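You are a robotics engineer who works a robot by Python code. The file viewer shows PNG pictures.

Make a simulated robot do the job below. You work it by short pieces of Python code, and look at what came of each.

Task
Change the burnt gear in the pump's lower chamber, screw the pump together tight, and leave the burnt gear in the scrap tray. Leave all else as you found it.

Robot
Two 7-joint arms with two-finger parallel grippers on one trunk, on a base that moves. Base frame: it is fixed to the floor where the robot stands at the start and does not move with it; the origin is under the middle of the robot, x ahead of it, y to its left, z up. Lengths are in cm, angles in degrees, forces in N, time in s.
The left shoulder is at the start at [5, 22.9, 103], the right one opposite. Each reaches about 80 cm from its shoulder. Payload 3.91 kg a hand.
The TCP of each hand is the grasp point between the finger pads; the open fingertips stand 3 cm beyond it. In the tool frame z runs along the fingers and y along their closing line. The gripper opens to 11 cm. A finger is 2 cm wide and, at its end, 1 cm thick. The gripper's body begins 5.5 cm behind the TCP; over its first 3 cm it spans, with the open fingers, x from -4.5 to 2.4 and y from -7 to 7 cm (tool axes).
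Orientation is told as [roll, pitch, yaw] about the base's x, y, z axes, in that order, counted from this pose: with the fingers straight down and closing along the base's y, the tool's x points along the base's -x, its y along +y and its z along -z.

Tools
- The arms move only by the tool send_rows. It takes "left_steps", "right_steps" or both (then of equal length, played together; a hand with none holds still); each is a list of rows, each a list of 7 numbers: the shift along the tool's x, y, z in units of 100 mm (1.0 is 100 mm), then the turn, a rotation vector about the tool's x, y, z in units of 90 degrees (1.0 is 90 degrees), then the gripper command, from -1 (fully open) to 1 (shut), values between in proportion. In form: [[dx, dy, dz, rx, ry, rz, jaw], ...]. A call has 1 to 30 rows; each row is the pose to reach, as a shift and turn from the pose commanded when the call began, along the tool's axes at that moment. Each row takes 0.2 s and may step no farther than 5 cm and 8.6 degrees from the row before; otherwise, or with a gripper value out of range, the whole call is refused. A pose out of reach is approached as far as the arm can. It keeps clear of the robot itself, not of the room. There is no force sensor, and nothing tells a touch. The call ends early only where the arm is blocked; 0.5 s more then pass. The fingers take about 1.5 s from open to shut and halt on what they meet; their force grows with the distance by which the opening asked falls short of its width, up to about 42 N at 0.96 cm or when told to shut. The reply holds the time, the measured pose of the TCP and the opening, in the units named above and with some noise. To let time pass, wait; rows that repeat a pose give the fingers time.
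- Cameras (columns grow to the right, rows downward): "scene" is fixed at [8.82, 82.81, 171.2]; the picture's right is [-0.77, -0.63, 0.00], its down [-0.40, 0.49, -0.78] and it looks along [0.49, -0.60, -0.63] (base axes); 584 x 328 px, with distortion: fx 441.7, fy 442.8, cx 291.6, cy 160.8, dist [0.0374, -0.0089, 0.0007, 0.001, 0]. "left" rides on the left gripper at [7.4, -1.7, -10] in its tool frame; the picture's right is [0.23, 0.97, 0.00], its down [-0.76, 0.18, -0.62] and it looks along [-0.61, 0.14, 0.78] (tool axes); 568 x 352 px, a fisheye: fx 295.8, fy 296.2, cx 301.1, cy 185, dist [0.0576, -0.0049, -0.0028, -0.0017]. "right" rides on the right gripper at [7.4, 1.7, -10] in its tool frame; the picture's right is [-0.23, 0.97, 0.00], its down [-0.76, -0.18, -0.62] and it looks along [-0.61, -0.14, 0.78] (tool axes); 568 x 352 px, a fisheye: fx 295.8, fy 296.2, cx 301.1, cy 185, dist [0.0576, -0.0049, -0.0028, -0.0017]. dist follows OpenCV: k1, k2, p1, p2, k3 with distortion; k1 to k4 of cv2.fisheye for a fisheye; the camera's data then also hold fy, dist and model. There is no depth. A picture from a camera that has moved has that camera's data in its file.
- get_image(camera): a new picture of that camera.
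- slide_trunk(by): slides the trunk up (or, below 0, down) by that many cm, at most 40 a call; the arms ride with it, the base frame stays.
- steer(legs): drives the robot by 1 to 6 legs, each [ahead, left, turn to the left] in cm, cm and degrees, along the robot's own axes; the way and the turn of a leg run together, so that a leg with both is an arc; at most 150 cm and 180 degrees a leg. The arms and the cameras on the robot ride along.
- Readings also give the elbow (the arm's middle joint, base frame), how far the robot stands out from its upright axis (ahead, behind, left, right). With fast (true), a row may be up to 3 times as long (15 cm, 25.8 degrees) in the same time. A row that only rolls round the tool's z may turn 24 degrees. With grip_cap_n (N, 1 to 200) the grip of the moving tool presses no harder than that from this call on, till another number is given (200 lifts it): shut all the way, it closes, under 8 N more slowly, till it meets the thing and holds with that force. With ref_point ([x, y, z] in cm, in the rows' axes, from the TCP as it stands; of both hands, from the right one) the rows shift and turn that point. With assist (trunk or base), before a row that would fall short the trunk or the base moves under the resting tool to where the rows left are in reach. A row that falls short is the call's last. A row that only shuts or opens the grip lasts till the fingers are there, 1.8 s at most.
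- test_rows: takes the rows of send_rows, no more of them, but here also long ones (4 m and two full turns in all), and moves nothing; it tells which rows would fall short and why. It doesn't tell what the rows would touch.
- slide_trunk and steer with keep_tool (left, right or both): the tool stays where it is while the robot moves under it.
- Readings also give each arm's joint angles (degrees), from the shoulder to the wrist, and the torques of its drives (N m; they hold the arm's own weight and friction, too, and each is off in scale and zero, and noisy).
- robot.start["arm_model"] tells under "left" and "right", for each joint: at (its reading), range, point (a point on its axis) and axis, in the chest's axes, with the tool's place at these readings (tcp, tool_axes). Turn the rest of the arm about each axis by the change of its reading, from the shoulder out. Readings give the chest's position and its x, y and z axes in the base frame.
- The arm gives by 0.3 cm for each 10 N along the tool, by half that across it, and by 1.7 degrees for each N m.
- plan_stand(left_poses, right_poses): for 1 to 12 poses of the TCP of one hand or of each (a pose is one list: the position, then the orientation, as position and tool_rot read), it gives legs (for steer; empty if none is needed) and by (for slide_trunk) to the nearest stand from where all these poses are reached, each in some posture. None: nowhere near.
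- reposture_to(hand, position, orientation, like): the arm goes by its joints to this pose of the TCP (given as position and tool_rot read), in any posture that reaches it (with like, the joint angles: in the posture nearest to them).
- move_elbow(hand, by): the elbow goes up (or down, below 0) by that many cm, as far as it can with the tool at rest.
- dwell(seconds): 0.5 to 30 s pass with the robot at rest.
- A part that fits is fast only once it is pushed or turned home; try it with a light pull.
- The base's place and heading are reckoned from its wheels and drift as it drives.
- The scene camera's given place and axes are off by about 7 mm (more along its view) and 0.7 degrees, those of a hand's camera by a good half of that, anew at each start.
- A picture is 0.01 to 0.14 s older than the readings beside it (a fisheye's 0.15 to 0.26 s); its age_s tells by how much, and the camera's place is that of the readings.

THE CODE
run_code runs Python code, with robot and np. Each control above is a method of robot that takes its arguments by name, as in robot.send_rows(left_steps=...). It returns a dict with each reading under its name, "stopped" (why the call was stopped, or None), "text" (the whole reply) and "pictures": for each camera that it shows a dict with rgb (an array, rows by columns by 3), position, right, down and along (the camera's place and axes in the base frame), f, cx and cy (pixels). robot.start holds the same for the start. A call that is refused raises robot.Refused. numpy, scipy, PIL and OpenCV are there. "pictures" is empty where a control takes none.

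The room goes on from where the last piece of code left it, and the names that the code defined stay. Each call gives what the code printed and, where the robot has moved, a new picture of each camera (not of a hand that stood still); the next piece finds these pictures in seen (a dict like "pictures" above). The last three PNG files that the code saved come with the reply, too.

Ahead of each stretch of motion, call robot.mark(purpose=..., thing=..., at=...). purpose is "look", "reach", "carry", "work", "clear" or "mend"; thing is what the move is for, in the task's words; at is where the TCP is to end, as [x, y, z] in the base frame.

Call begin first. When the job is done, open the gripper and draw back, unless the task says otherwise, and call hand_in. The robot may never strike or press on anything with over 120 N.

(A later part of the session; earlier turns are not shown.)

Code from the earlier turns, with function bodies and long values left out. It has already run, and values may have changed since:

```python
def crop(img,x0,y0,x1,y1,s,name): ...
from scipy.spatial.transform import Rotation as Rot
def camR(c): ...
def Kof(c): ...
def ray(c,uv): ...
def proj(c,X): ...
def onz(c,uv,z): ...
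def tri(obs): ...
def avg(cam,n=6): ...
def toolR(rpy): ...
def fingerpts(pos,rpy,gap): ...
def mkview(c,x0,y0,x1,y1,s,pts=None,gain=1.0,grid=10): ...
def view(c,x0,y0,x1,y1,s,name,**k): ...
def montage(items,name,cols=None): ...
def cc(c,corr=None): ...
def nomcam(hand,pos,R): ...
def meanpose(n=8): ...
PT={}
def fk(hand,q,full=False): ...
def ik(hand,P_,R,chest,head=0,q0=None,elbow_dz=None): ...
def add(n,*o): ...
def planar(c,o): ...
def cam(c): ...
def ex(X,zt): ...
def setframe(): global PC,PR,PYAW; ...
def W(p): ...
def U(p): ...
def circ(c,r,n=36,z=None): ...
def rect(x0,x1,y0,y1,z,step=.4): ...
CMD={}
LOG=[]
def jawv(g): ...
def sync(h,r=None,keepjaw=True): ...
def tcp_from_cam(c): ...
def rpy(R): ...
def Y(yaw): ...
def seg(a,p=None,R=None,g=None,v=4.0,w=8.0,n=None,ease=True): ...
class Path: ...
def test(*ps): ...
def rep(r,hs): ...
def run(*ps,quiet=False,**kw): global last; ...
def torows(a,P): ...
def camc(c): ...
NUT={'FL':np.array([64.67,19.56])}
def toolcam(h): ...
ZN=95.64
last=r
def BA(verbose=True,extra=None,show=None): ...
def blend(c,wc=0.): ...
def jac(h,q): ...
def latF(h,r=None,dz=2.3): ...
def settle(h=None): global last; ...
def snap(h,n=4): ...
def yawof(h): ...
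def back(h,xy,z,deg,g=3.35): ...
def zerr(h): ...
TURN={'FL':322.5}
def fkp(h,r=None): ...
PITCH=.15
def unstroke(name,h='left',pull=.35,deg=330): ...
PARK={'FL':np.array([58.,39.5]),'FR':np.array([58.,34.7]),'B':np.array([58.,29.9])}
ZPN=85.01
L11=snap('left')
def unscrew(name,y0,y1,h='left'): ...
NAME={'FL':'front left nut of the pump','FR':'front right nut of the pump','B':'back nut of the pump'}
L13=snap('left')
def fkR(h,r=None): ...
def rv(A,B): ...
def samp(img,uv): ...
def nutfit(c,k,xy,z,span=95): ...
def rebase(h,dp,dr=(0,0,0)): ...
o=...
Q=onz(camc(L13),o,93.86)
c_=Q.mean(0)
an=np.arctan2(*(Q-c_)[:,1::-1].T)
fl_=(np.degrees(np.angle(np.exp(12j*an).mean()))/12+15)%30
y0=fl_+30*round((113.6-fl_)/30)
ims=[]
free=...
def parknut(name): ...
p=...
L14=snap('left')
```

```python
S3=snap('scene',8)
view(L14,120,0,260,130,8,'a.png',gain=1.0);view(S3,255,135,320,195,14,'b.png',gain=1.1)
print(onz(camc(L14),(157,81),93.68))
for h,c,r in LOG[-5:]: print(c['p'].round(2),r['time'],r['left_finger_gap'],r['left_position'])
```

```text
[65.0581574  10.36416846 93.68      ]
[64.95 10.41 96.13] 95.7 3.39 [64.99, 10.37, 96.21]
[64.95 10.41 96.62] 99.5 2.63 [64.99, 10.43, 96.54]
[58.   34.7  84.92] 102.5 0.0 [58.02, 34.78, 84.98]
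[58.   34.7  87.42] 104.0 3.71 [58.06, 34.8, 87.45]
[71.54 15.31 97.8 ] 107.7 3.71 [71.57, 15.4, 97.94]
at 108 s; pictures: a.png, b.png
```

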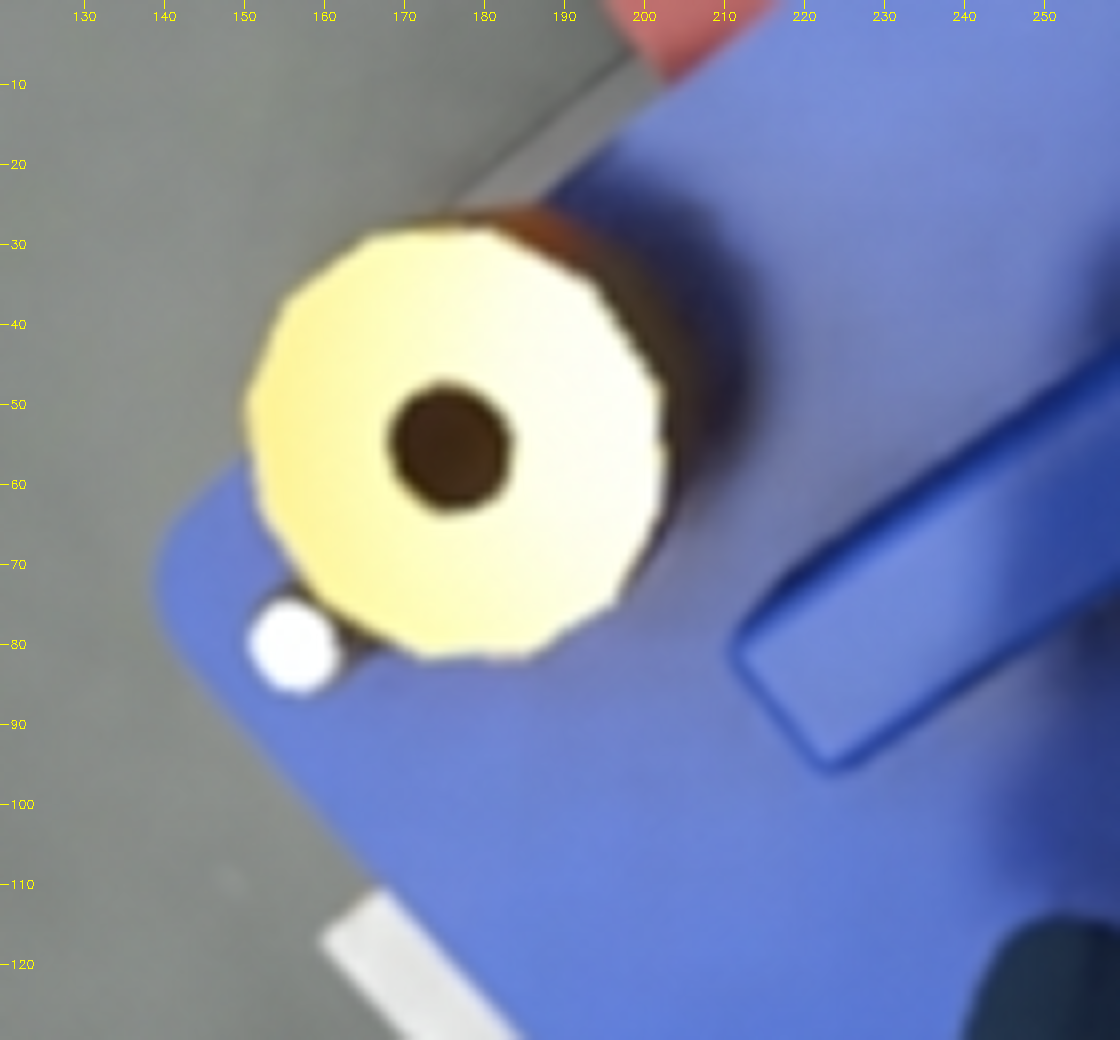

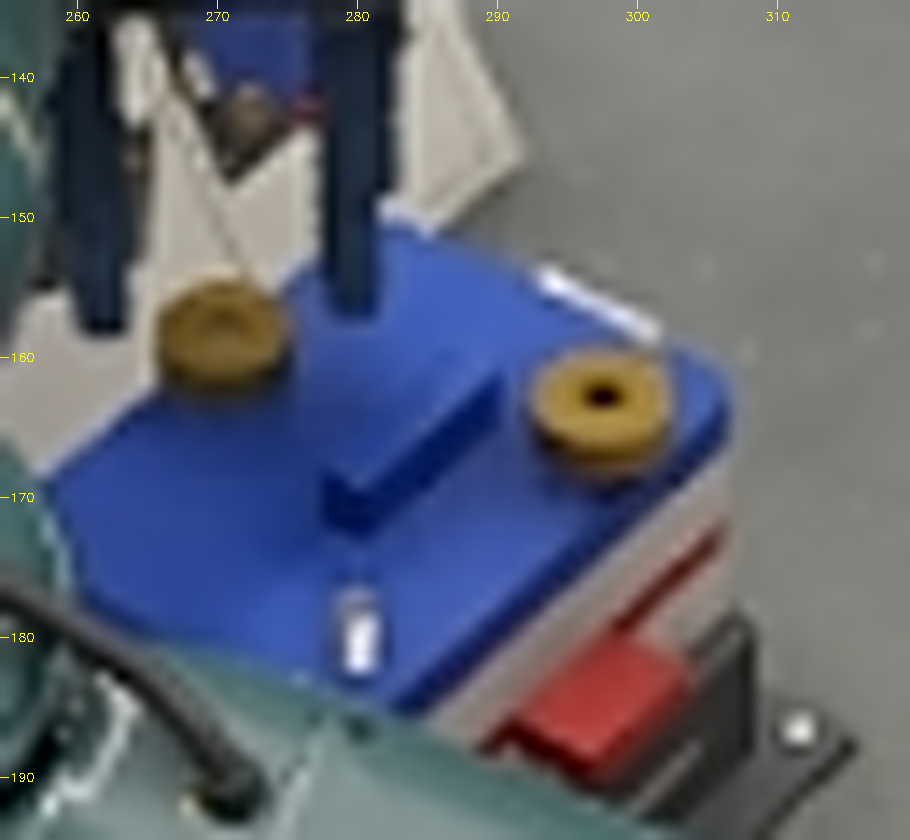

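```python
k=camc(L14)
o=np.array([(150.2,50),(155,37),(166,29),(181,28.3),(193.7,35.3),(202,48),(202.3,62),(196.3,75),(185,82),(172,82),(160,75.3),(152,63.5)])
for z in (93.8,94.0):
    Q=onz(k,o,z);c_=Q.mean(0);an=np.arctan2(*(Q-c_)[:,1::-1].T);fl_=(np.degrees(np.angle(np.exp(12j*an).mean()))/12+15)%30;print(c_.round(2),np.linalg.norm(Q-c_,axis=1).round(2),fl_)
print(onz(k,(175.8,55.5),93.8),tri([(k,(175.8,55.5)),(cam(S3),(297.4,162.7))]))
print('stud',onz(k,(156.3,80.2),93.68),'handle',onz(k,[(210.3,80.5),(222.5,96.5)],93.8).round(2),'B',onz(k,(298.9,133.6),93.8))
```

```text
[64.63 12.19 93.8 ] [1.43 1.44 1.44 1.43 1.44 1.45 1.42 1.43 1.44 1.44 1.43 1.42] 26.541777653416204
[64.64 12.29 94.  ] [1.41 1.42 1.42 1.41 1.42 1.43 1.4  1.41 1.42 1.42 1.41 1.4 ] 26.54177765341617
[64.61647335 12.20347816 93.8       ] (array([64.6352962 , 12.24541492, 93.80796716]), [array([ 0.8, -0.1]), array([ 0.1, -0.1])])
stud [65.00087259 10.36074757 93.68      ] handle [[66.68 12.91 93.8 ]
 [67.73 12.93 93.8 ]] B [71.63608816 15.2738818  93.8       ]
at 108 s; pictures: none, as the robot has not moved
```

```python
for h,c,r in LOG[-5:]: print(c['p'].round(2),(fkp(h,r)-c['p']).round(2),r['left_joint torques'],r['trunk travel left (down, up)'],r['chest axes'][2])
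view(L11,230,0,520,200,5,'a.png',gain=1.3,pts=proj(camc(L11),np.array([PT[k] for k in PT])+[.08,-.09,0]))
view(L14,130,0,420,200,5,'b.png',gain=1.3,pts=proj(camc(L14),np.array([PT[k] for k in PT])+[.08,-.09,0]))
```

```text
[64.95 10.41 96.13] [-0.05  0.16 -0.09] [12.82, 0.53, 5.76, -1.15, -0.07, -0.09, -0.01] [-25.1, 25.2] [0.0, 0.0, 1.0]
[64.95 10.41 96.62] [-0.01  0.17 -0.16] [11.8, 1.17, 4.09, -3.71, 0.06, -0.05, -0.01] [-25.1, 25.2] [-0.0001, 0.0, 1.0]
[58.   34.7  84.92] [-0.04  0.12  0.07] [6.02, -4.2, 4.14, -0.26, -0.03, -0.29, 0.02] [-25.1, 25.2] [-0.0003, -0.0001, 1.0]
[58.   34.7  87.42] [-0.03  0.14  0.07] [7.15, -4.38, 4.78, -1.33, 0.05, 0.01, -0.06] [-25.1, 25.2] [0.0001, 0.0, 1.0]
[71.54 15.31 97.8 ] [0.02 0.12 0.14] [13.49, -0.68, 5.02, -1.73, 0.11, 0.12, -0.03] [-25.1, 25.2] [-0.0001, 0.0001, 1.0]
at 108 s; pictures: a.png, b.png
```

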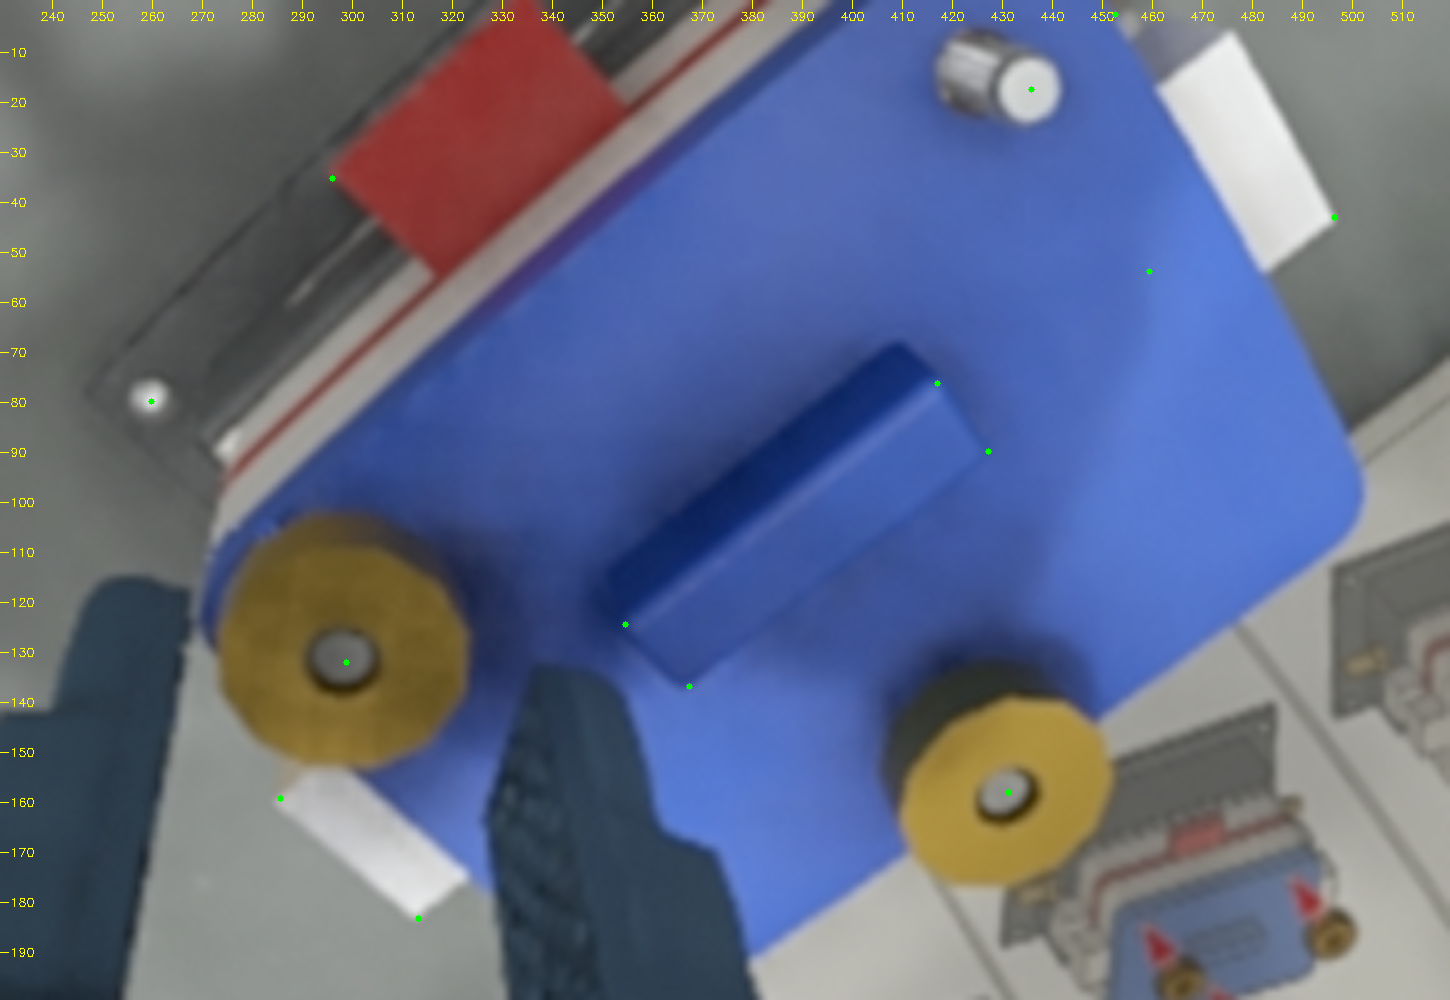

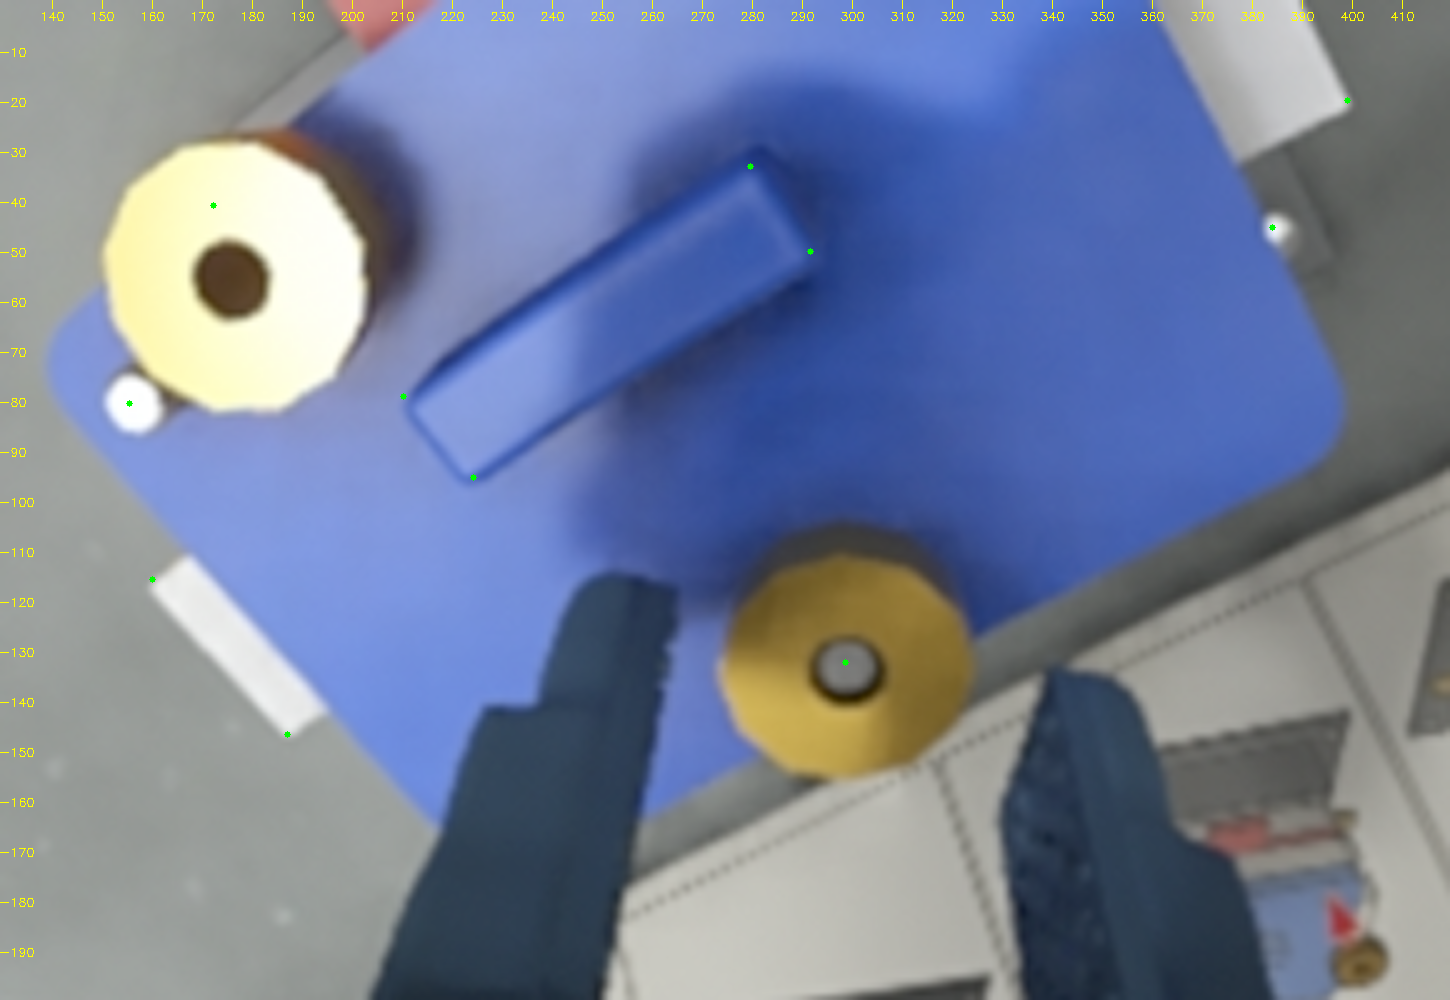

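```python
ln=np.array([64.62,12.22]);g_=ln+.28*np.array([.55,.83])
robot.mark(purpose='mend',thing='front right nut, lying on the cover',at=[*g_,95.6])
p=Path('left').curve([[68,13.8,98.6],[*g_,98.2],[*g_,97.4]],R=98.8,g=3.5,w=20,r=1.5,t1=.9)
run(p,fast=True);settle()
L15=snap('left');k=camc(L15)
fp=fingerpts([*g_,95.6+1.2],[0,0,56.5],3.5)
view(L15,200,50,400,220,6,'a.png',gain=1.2,pts=np.vstack([proj(k,circ([*ln,93.8],1.4)),proj(k,fp)]))
```

```text
left t 109.7 [64.83, 12.49, 97.38] [0.2, -0.2, 56.6] err [ 0.06  0.04 -0.02] [0.3 0.1 0.1] gap 3.57 
   q [114.9, 26.9, -94.7, 103.8, -67.0, 91.5, -47.2] tq [12.56, -0.41, 5.24, -2.03, -0.06, 0.1, 0.03] elb [55.79, 41.23, 115.07] chest z 103.03
at 110 s; pictures: scene, left, a.png
```

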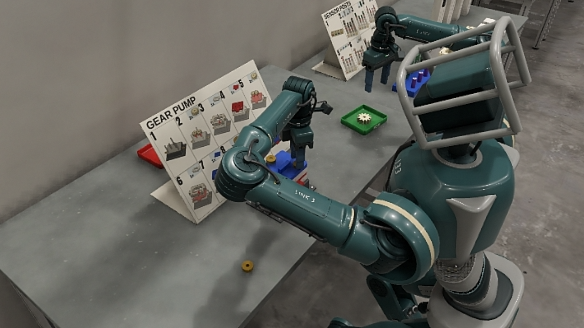

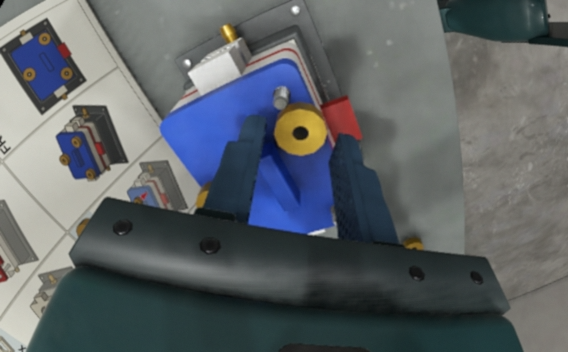

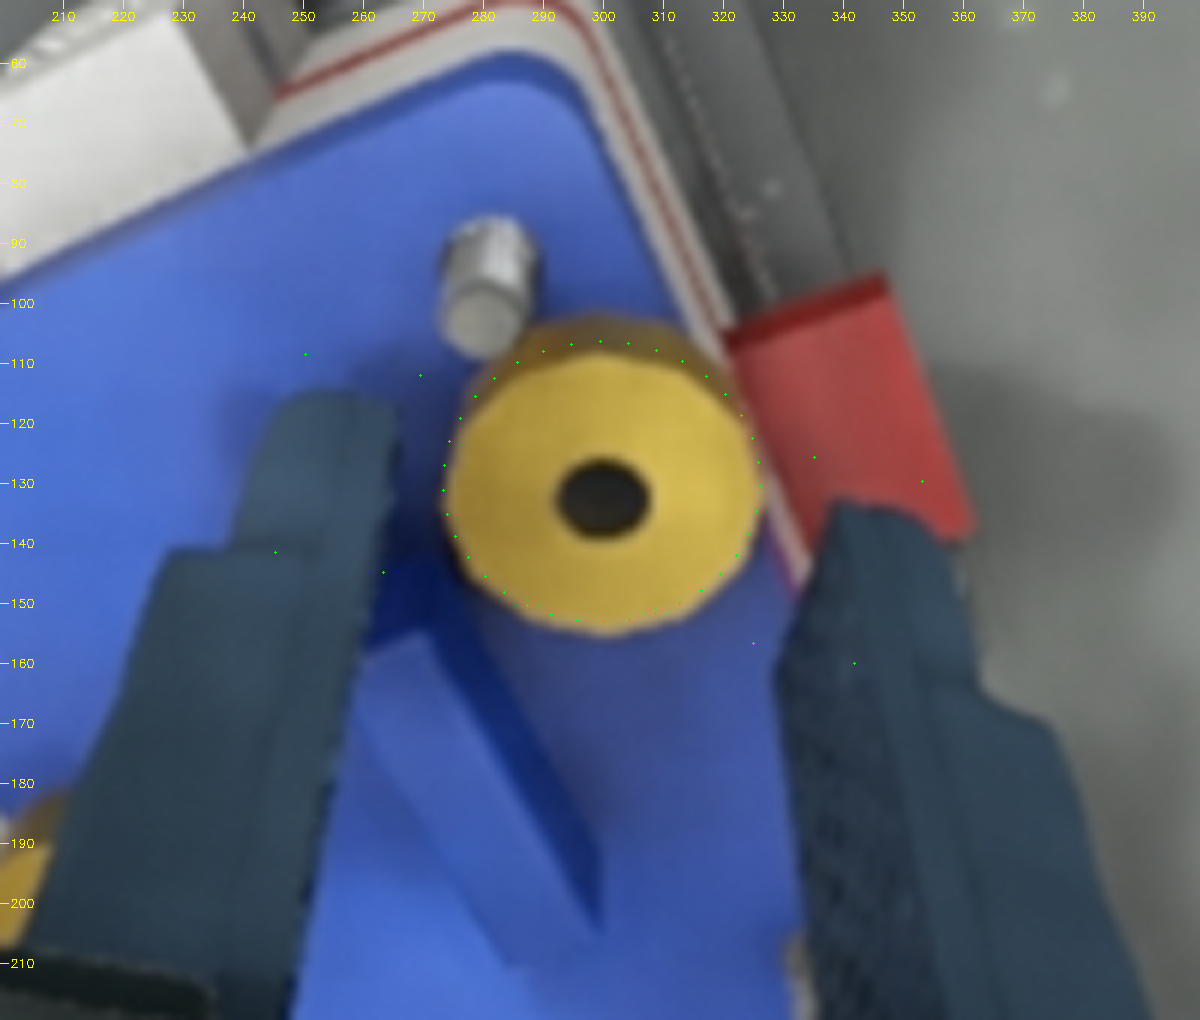

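```python
print(onz(k,(300,132.6),93.95),onz(k,(280,103.5),93.83),onz(k,(270,155),93.95))
rebase('left',(0,0,-.15))
run(Path('left').to([*g_,95.62],v=.9),quiet=True)
run(Path('left').grip(0),grip_cap_n=22)
run(Path('left').by([0,0,.8],n=1).by([0,0,2],n=2))
L16=snap('left',2);view(L16,240,100,360,200,7,'a.png',gain=1.2)
```

```text
[64.6193402  12.24935044 93.95      ] [64.99320591 10.39369161 93.83      ] [66.6622323  12.97055492 93.95      ]
left t 111.9 [64.7, 12.42, 95.82] [0.0, -0.1, 56.3] err [-0.07 -0.03  0.2 ] [ 0.1 -0.1 -0.2] gap 2.58 
   q [113.2, 27.2, -95.5, 105.0, -68.8, 89.9, -46.8] tq [12.21, 0.2, 5.2, -2.31, 0.02, 0.04, -0.03] elb [56.13, 41.22, 113.99] chest z 103.03
left t 112.9 [64.74, 12.44, 98.57] [0.0, -0.2, 56.3] err [-0.03 -0.01  0.15] [ 0.2 -0.1 -0.2] gap 2.58 
   q [115.4, 26.8, -93.4, 102.8, -66.2, 93.1, -47.7] tq [12.27, -0.18, 5.26, -2.51, 0.06, 0.06, -0.05] elb [55.5, 40.83, 115.29] chest z 103.03
at 113 s; pictures: scene, left, a.png
```

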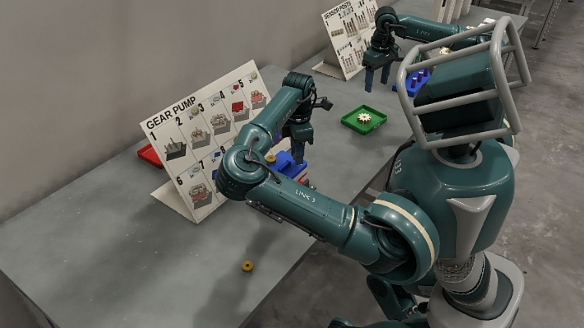

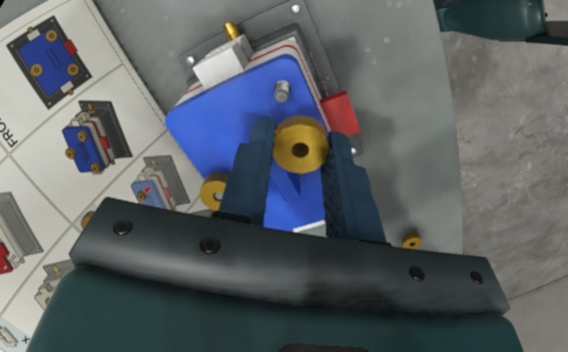

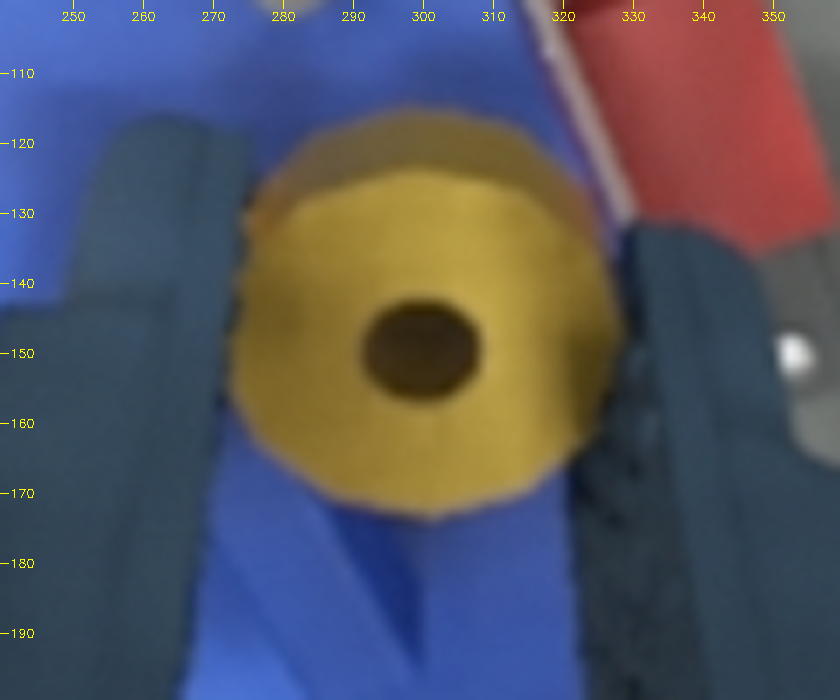

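```python
robot.mark(purpose='carry',thing=NAME['FR'],at=[*PARK['FR'],ZPN])
P_=PARK['FR']+.28*np.array([.55,.83])
p=Path('left').curve([[P_[0]+1.5,P_[1]-3,99],[*P_,92],[*P_,85.4]],r=2.5,v=3.5).to([*P_,84.97],n=1)
run(p);print((fkp('left')-CMD['left']['p']).round(2))
assert last['left_finger_gap']>2
robot.mark(purpose='clear',thing=NAME['FR'],at=[*P_,88])
run(Path('left').grip(3.7).by([0,0,2.5],n=1),quiet=True)
robot.mark(purpose='reach',thing=NAME['B'],at=[*NUT['B'],ZN])
p=Path('left').curve([[58.5,33.5,98],[67,21,100],[*NUT['B'],100],[*NUT['B'],97.6]],R=-98.8,g=3.6,w=12,r=4,t0=.1,t1=.95)
run(p,fast=True);settle()
L17=snap('left');print(nutfit(L17,camc(L17),NUT['B'],93.8),NUT['B'])
view(L17,200,50,400,220,5,'a.png',gain=1.2,pts=proj(camc(L17),circ([*NUT['B'],93.8],1.4)))
```

```text
left t 116.1 [58.04, 35.05, 85.17] [-0.2, -0.1, 56.2] err [-0.11  0.12  0.2 ] [-0.  -0.2 -0.3] gap 2.53 
   q [103.0, 75.9, -101.9, 131.2, -87.3, 88.2, -68.7] tq [7.06, -1.21, 4.57, -0.54, 0.03, 0.09, -0.04] elb [39.32, 58.66, 104.7] chest z 103.04
[-0.09  0.08  0.06]
left t 120.5 [71.63, 15.38, 97.79] [-0.1, -0.2, -42.5] err [0.09 0.07 0.19] [-0.2 -0.1 -0.2] gap 3.63 
   q [106.9, 27.2, -88.5, 90.1, -74.8, 98.9, -158.1] tq [13.68, 0.04, 5.69, -1.22, -0.04, -0.07, 0.02] elb [57.02, 41.44, 111.32] chest z 103.18
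(array([71.50632196, 15.20012765]), np.float64(1.3406483093755357), np.float64(17.642877418030725), np.float64(0.03484515565549976)) [71.54240959 15.31004983]
at 121 s; pictures: scene, left, a.png
```

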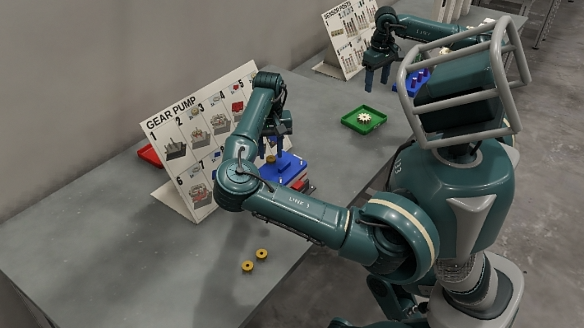

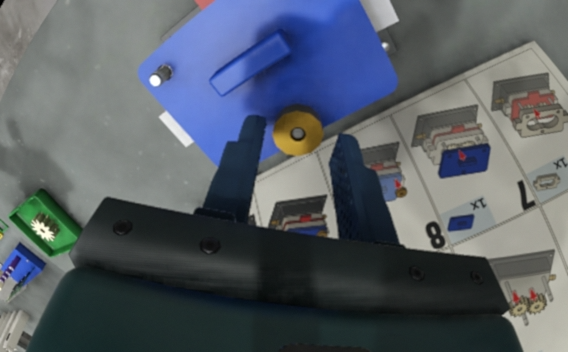

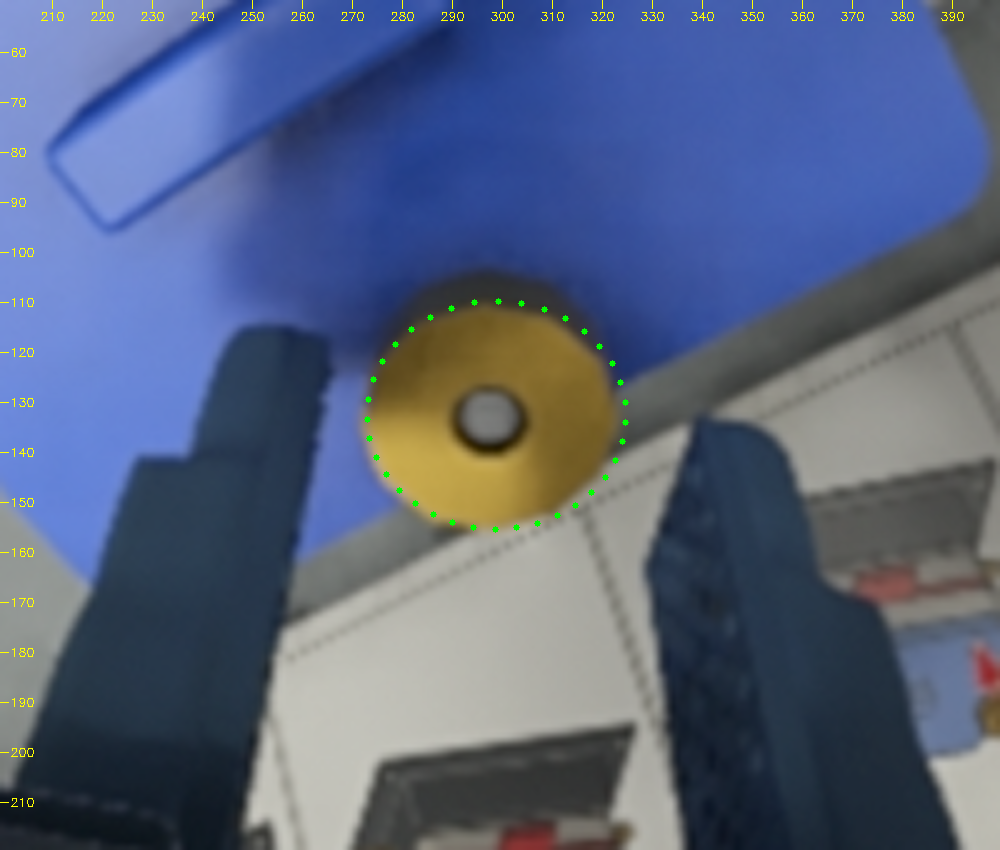

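```python
NUT['B']=np.array([71.53,15.27]);TURN['B']=0;ims=[]
run(Path('left').to([*NUT['B'],ZN],R=Y(-42.3),v=1.),quiet=True,grip_cap_n=30)
robot.mark(purpose='work',thing=NAME['B'],at=[*NUT['B'],ZN+.7])
unstroke('B',pull=0,deg=324.3);ims.append(snap('left',2))
assert np.linalg.norm(latF('left'))<10
for k_ in range(4):
    back('left',NUT['B'],ZN+PITCH*TURN['B']/360-.05,-330)
    free=unstroke('B',pull=.35 if k_==3 else 0,deg=340 if k_==3 else 330)
    if k_==3: settle()
    ims.append(snap('left',2))
print(free);montage([(c,265,115,335,185,6,dict(gain=1.4)) for c in ims],'a.png',cols=3)
```

```text
B turned 324.3 z [71.47, 15.35, 95.95] zerr 0.17 fk 0.11 gap 2.69 F [ 0.5 -0.7] q7 154.9 tq [13.03, 0.4, 4.48, -4.15, 0.0, 0.19, -0.03]
B turned 654.3 z [71.57, 15.31, 96.16] zerr 0.3 fk 0.1 gap 2.53 F [-1.8  2.1] q7 155.0 tq [12.86, -0.22, 3.89, -4.11, -0.04, -0.59, 0.0]
B turned 984.3 z [71.65, 15.39, 96.08] zerr 0.08 fk 0.06 gap 2.51 F [-1.8  2. ] q7 155.0 tq [13.93, 0.7, 4.61, -4.52, -0.05, -0.57, 0.01]
B turned 1314.3 z [71.66, 15.34, 96.42] zerr 0.28 fk 0.03 gap 2.51 F [-1.4  2. ] q7 155.8 tq [13.62, -0.2, 4.44, -4.58, 0.02, -0.52, 0.01]
B turned 1654.3 z [71.66, 15.29, 96.82] zerr 0.19 fk 0.02 gap 2.67 F [-0.4  0.1] q7 164.7 tq [12.78, 0.16, 4.07, -3.81, -0.04, -0.07, 0.03]
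True
at 160 s; pictures: scene, left, a.png
```

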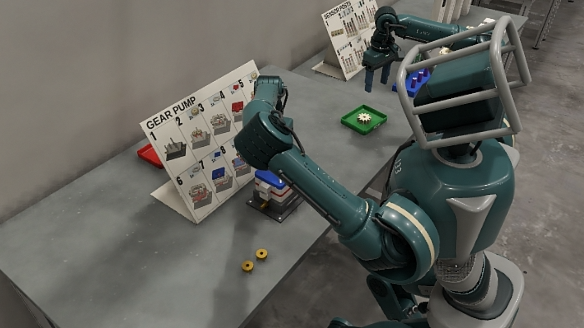

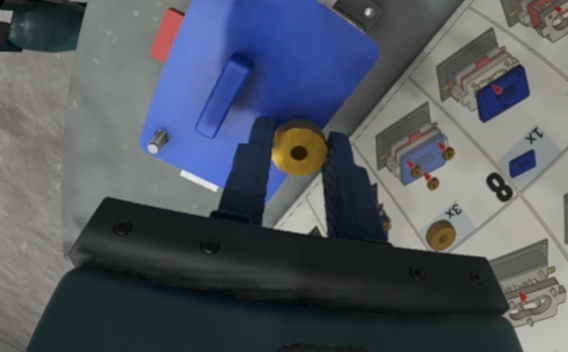

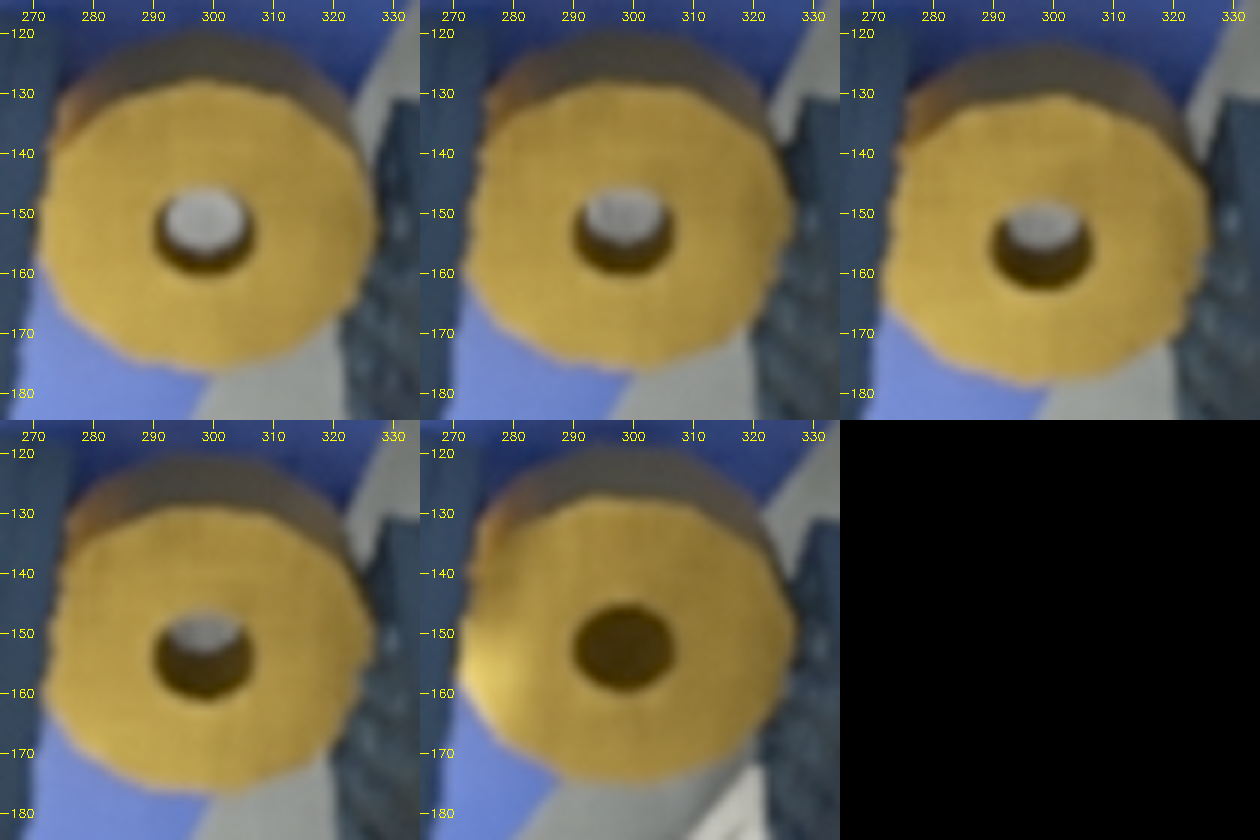

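```python
robot.mark(purpose='carry',thing=NAME['B'],at=[*PARK['B'],ZPN])
run(Path('left').by([0,0,.7],n=1).by([0,0,1.9],n=2),grip_cap_n=22)
assert last['left_finger_gap']>2
P_=PARK['B']
p=Path('left').curve([[68,19,100],[P_[0]+1,P_[1]-1,99.5],[*P_,92],[*P_,85.4]],R=Y(270),r=2.5,v=3.5).to([*P_,84.97],n=1)
run(p);print((fkp('left')-CMD['left']['p']).round(2))
assert last['left_finger_gap']>2
robot.mark(purpose='clear',thing=NAME['B'],at=[*P_,88])
run(Path('left').grip(3.7).by([0,0,2.5],n=1),quiet=True)
# frame of the pump in my record of the left hand's pose
f_=(NUT['FL']+NUT['FR'])/2;d_=NUT['FL']-NUT['FR'];PYAW=2.6;PR=Rot.from_euler('z',PYAW,degrees=True).as_matrix();PC=np.r_[(f_+NUT['B'])/2,0];print(PC,np.degrees(np.arctan2(-d_[0],d_[1])))
HND=W([-1.08,0,0])[:2];print(HND)
robot.mark(purpose='reach',thing='cover of the pump',at=[*HND,95.6])
p=Path('left').curve([[58.5,29,98.5],[*HND,100.5],[*HND,98.3]],R=Y(270+PYAW),g=2.6,r=4)
run(p);settle()
L18=snap('left');k=camc(L18)
M=np.vstack([W(rect(-1.63,-.53,-2.1,2.1,93.8)),W(rect(-4.5,4.5,-6.2,6.2,92.25))]+[circ([*NUT[n],93.68],.3,12) for n in NUT])
view(L18,150,0,450,240,4.5,'a.png',gain=1.2,pts=proj(k,M))
```

```text
left t 160.7 [71.55, 15.37, 99.5] [0.2, -0.1, -68.2] err [0.02 0.1  0.27] [-0.  -0.2 -0.2] gap 2.68 
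   q [134.3, 19.7, -124.6, 88.9, -47.7, 78.3, 163.6] tq [12.76, -0.21, 4.11, -3.73, -0.01, 0.0, -0.01] elb [51.97, 37.75, 123.29] chest z 103.32
left t 163.6 [58.08, 29.86, 85.22] [0.0, 0.1, -90.2] err [ 0.08 -0.04  0.25] [ 0.1 -0.  -0.2] gap 2.68 
   q [124.7, 61.8, -126.1, 132.3, -81.3, 76.2, 154.3] tq [8.0, -2.56, 4.09, -0.99, -0.23, -0.08, -0.05] elb [43.84, 55.43, 111.0] chest z 102.9
[0.07 0.07 0.32]
[68.14   15.1375  0.    ] 2.4922584883905823
[67.06111178 15.08850797]
left t 166.9 [67.16, 15.04, 98.42] [0.1, 0.1, -87.8] err [ 0.1  -0.05  0.12] [ 0.1 -0.1 -0.4] gap 2.59 
   q [128.0, 27.2, -111.4, 100.0, -57.4, 83.0, 156.7] tq [12.18, 0.28, 4.71, -3.17, -0.06, -0.05, 0.01] elb [52.59, 41.51, 120.03] chest z 103.06
at 167 s; pictures: scene, left, a.png
```

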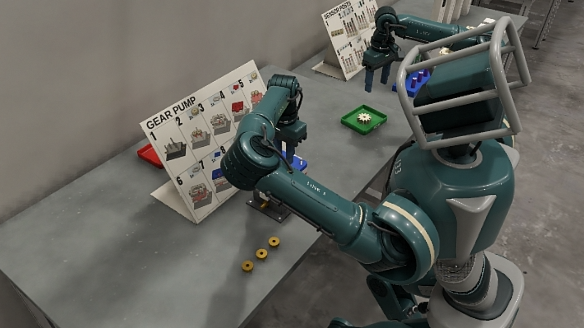

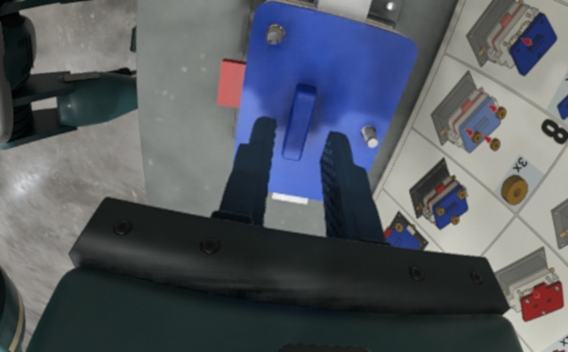

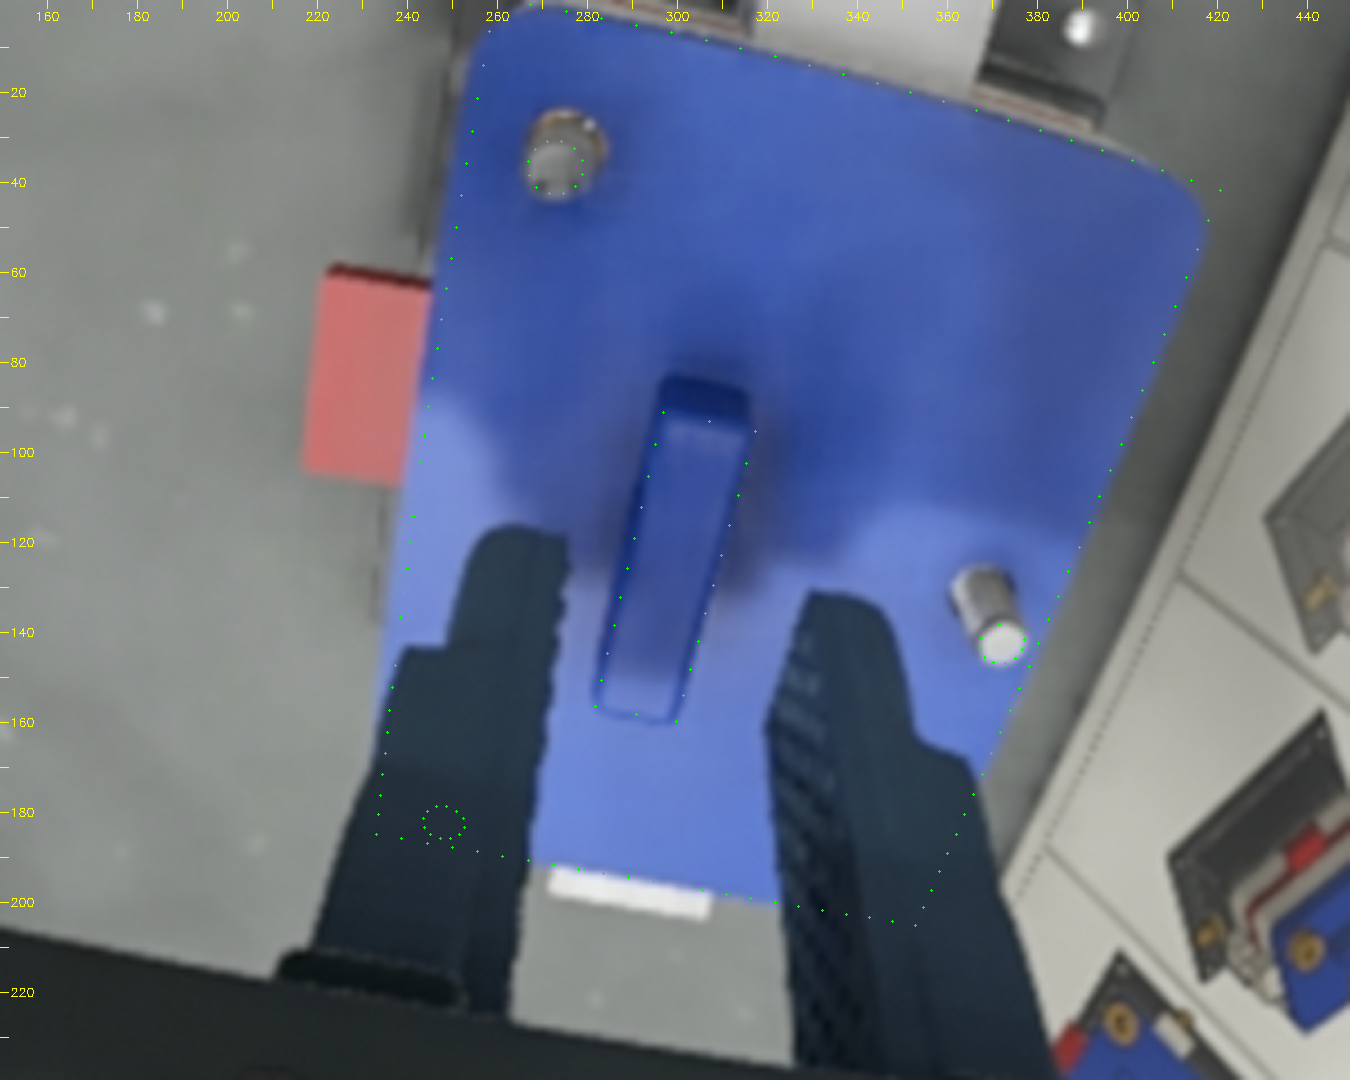

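```python
HND=HND+[-.03,0];ZC=95.5
run(Path('left').to([*HND,ZC],v=1.1),quiet=True)
run(Path('left').grip(0),grip_cap_n=35);settle()
Lcov0=snap('left');GC=dict(CMD['left']);print(latF('left').round(1))
robot.mark(purpose='carry',thing='cover of the pump',at=[67.5,33,86.1])
run(Path('left').by([0,0,.6],n=1).by([0,0,3.4],n=3));settle()
Lcov1=snap('left');print(latF('left').round(1));S4=snap('scene',6);R3=snap('right')
montage([(Lcov0,200,0,450,240,3,dict(gain=1.2)),(Lcov1,200,0,450,240,3,dict(gain=1.2))],'a.png')
view(R3,480,60,568,260,5,'b.png',gain=1.2)
```

```text
left t 169.2 [67.09, 15.16, 95.66] [-0.1, -0.2, -87.5] err [0.06 0.07 0.16] [-0.2  0.1 -0.1] gap 1.11 
   q [125.8, 27.6, -113.0, 102.4, -60.0, 79.7, 158.2] tq [11.86, 0.05, 4.77, -2.99, 0.19, 0.1, -0.06] elb [53.25, 41.7, 119.14] chest z 103.06
[ 0.8 -0.1]
left t 170.9 [67.15, 15.1, 99.76] [-0.2, -0.2, -87.5] err [0.12 0.01 0.26] [-0.2  0.2 -0.1] gap 1.11 
   q [128.8, 27.3, -110.4, 99.1, -56.4, 84.8, 156.6] tq [12.63, 0.3, 5.02, -3.51, 0.01, 0.09, -0.06] elb [52.57, 41.46, 120.41] chest z 103.06
[ 0. -0.]
at 171 s; pictures: scene, left, a.png, b.png
```

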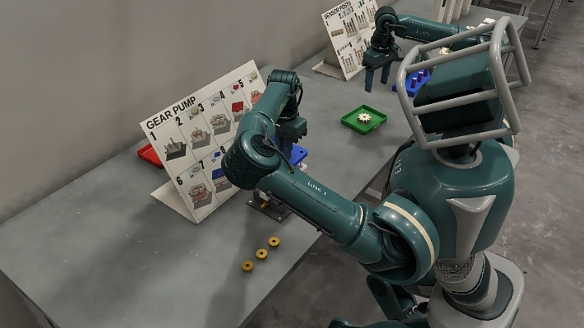

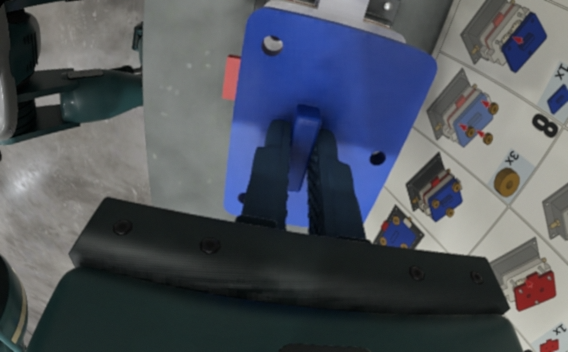

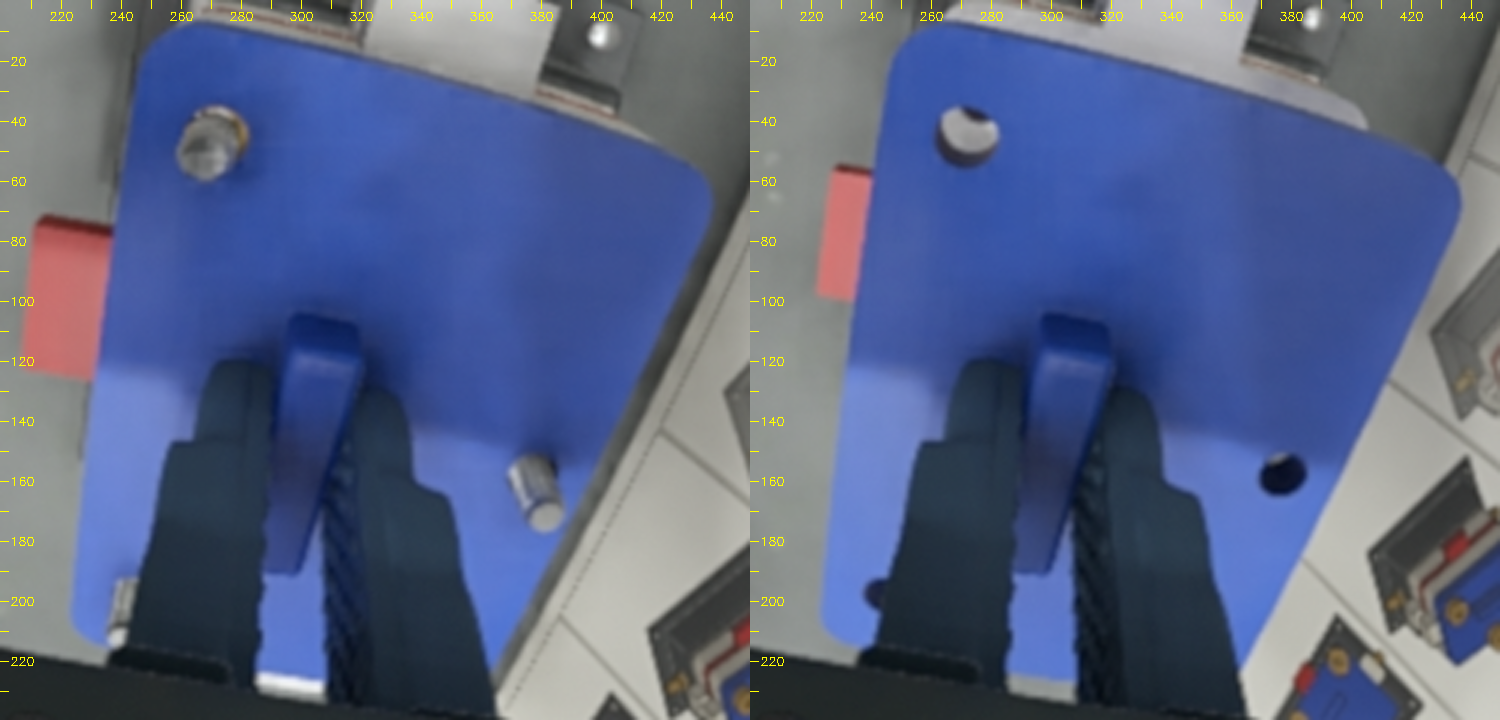

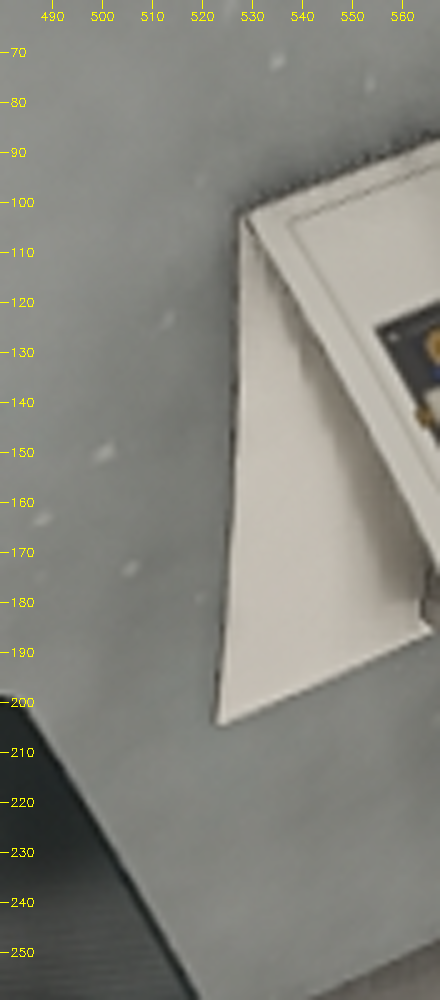

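```python
PARK['cover']=np.array([67.5,33.3])
p=Path('left').curve([[*PARK['cover'],100],[*PARK['cover'],86.9]],r=3,v=3.5)
run(p);f0=fkp('left')-CMD['left']['p']
run(Path('left').to([*PARK['cover'],86.3],n=1).to([*PARK['cover'],86.0],n=1));print(f0.round(2),(fkp('left')-CMD['left']['p']).round(2))
settle();S5=snap('scene',6);Lcov2=snap('left')
view(S5,235,135,325,225,11,'a.png',gain=1.1)
montage([(Lcov1,200,0,450,240,3,dict(gain=1.2)),(Lcov2,200,0,450,240,3,dict(gain=1.2))],'b.png')
```

```text
left t 174.0 [67.62, 33.38, 87.75] [0.2, -0.1, -87.5] err [0.12 0.08 0.85] [-0.1 -0.2 -0.1] gap 0.0 
   q [122.0, 56.7, -123.2, 110.0, -75.8, 78.9, 139.6] tq [4.58, -3.28, 0.77, -0.42, 0.06, -0.61, 0.04] elb [45.91, 53.99, 111.93] chest z 103.05
left t 174.5 [67.61, 33.38, 87.75] [0.5, -0.1, -87.5] err [0.11 0.08 1.75] [-0.1 -0.5 -0.1] gap 0.0 
   q [121.7, 56.6, -123.0, 109.9, -76.1, 78.8, 139.7] tq [-2.25, -3.53, -2.66, 0.71, 0.06, -1.87, -0.03] elb [46.01, 53.54, 111.52] chest z 102.96
[0.18 0.24 0.79] [0.3  0.21 1.62]
at 175 s; pictures: scene, left, a.png, b.png
```

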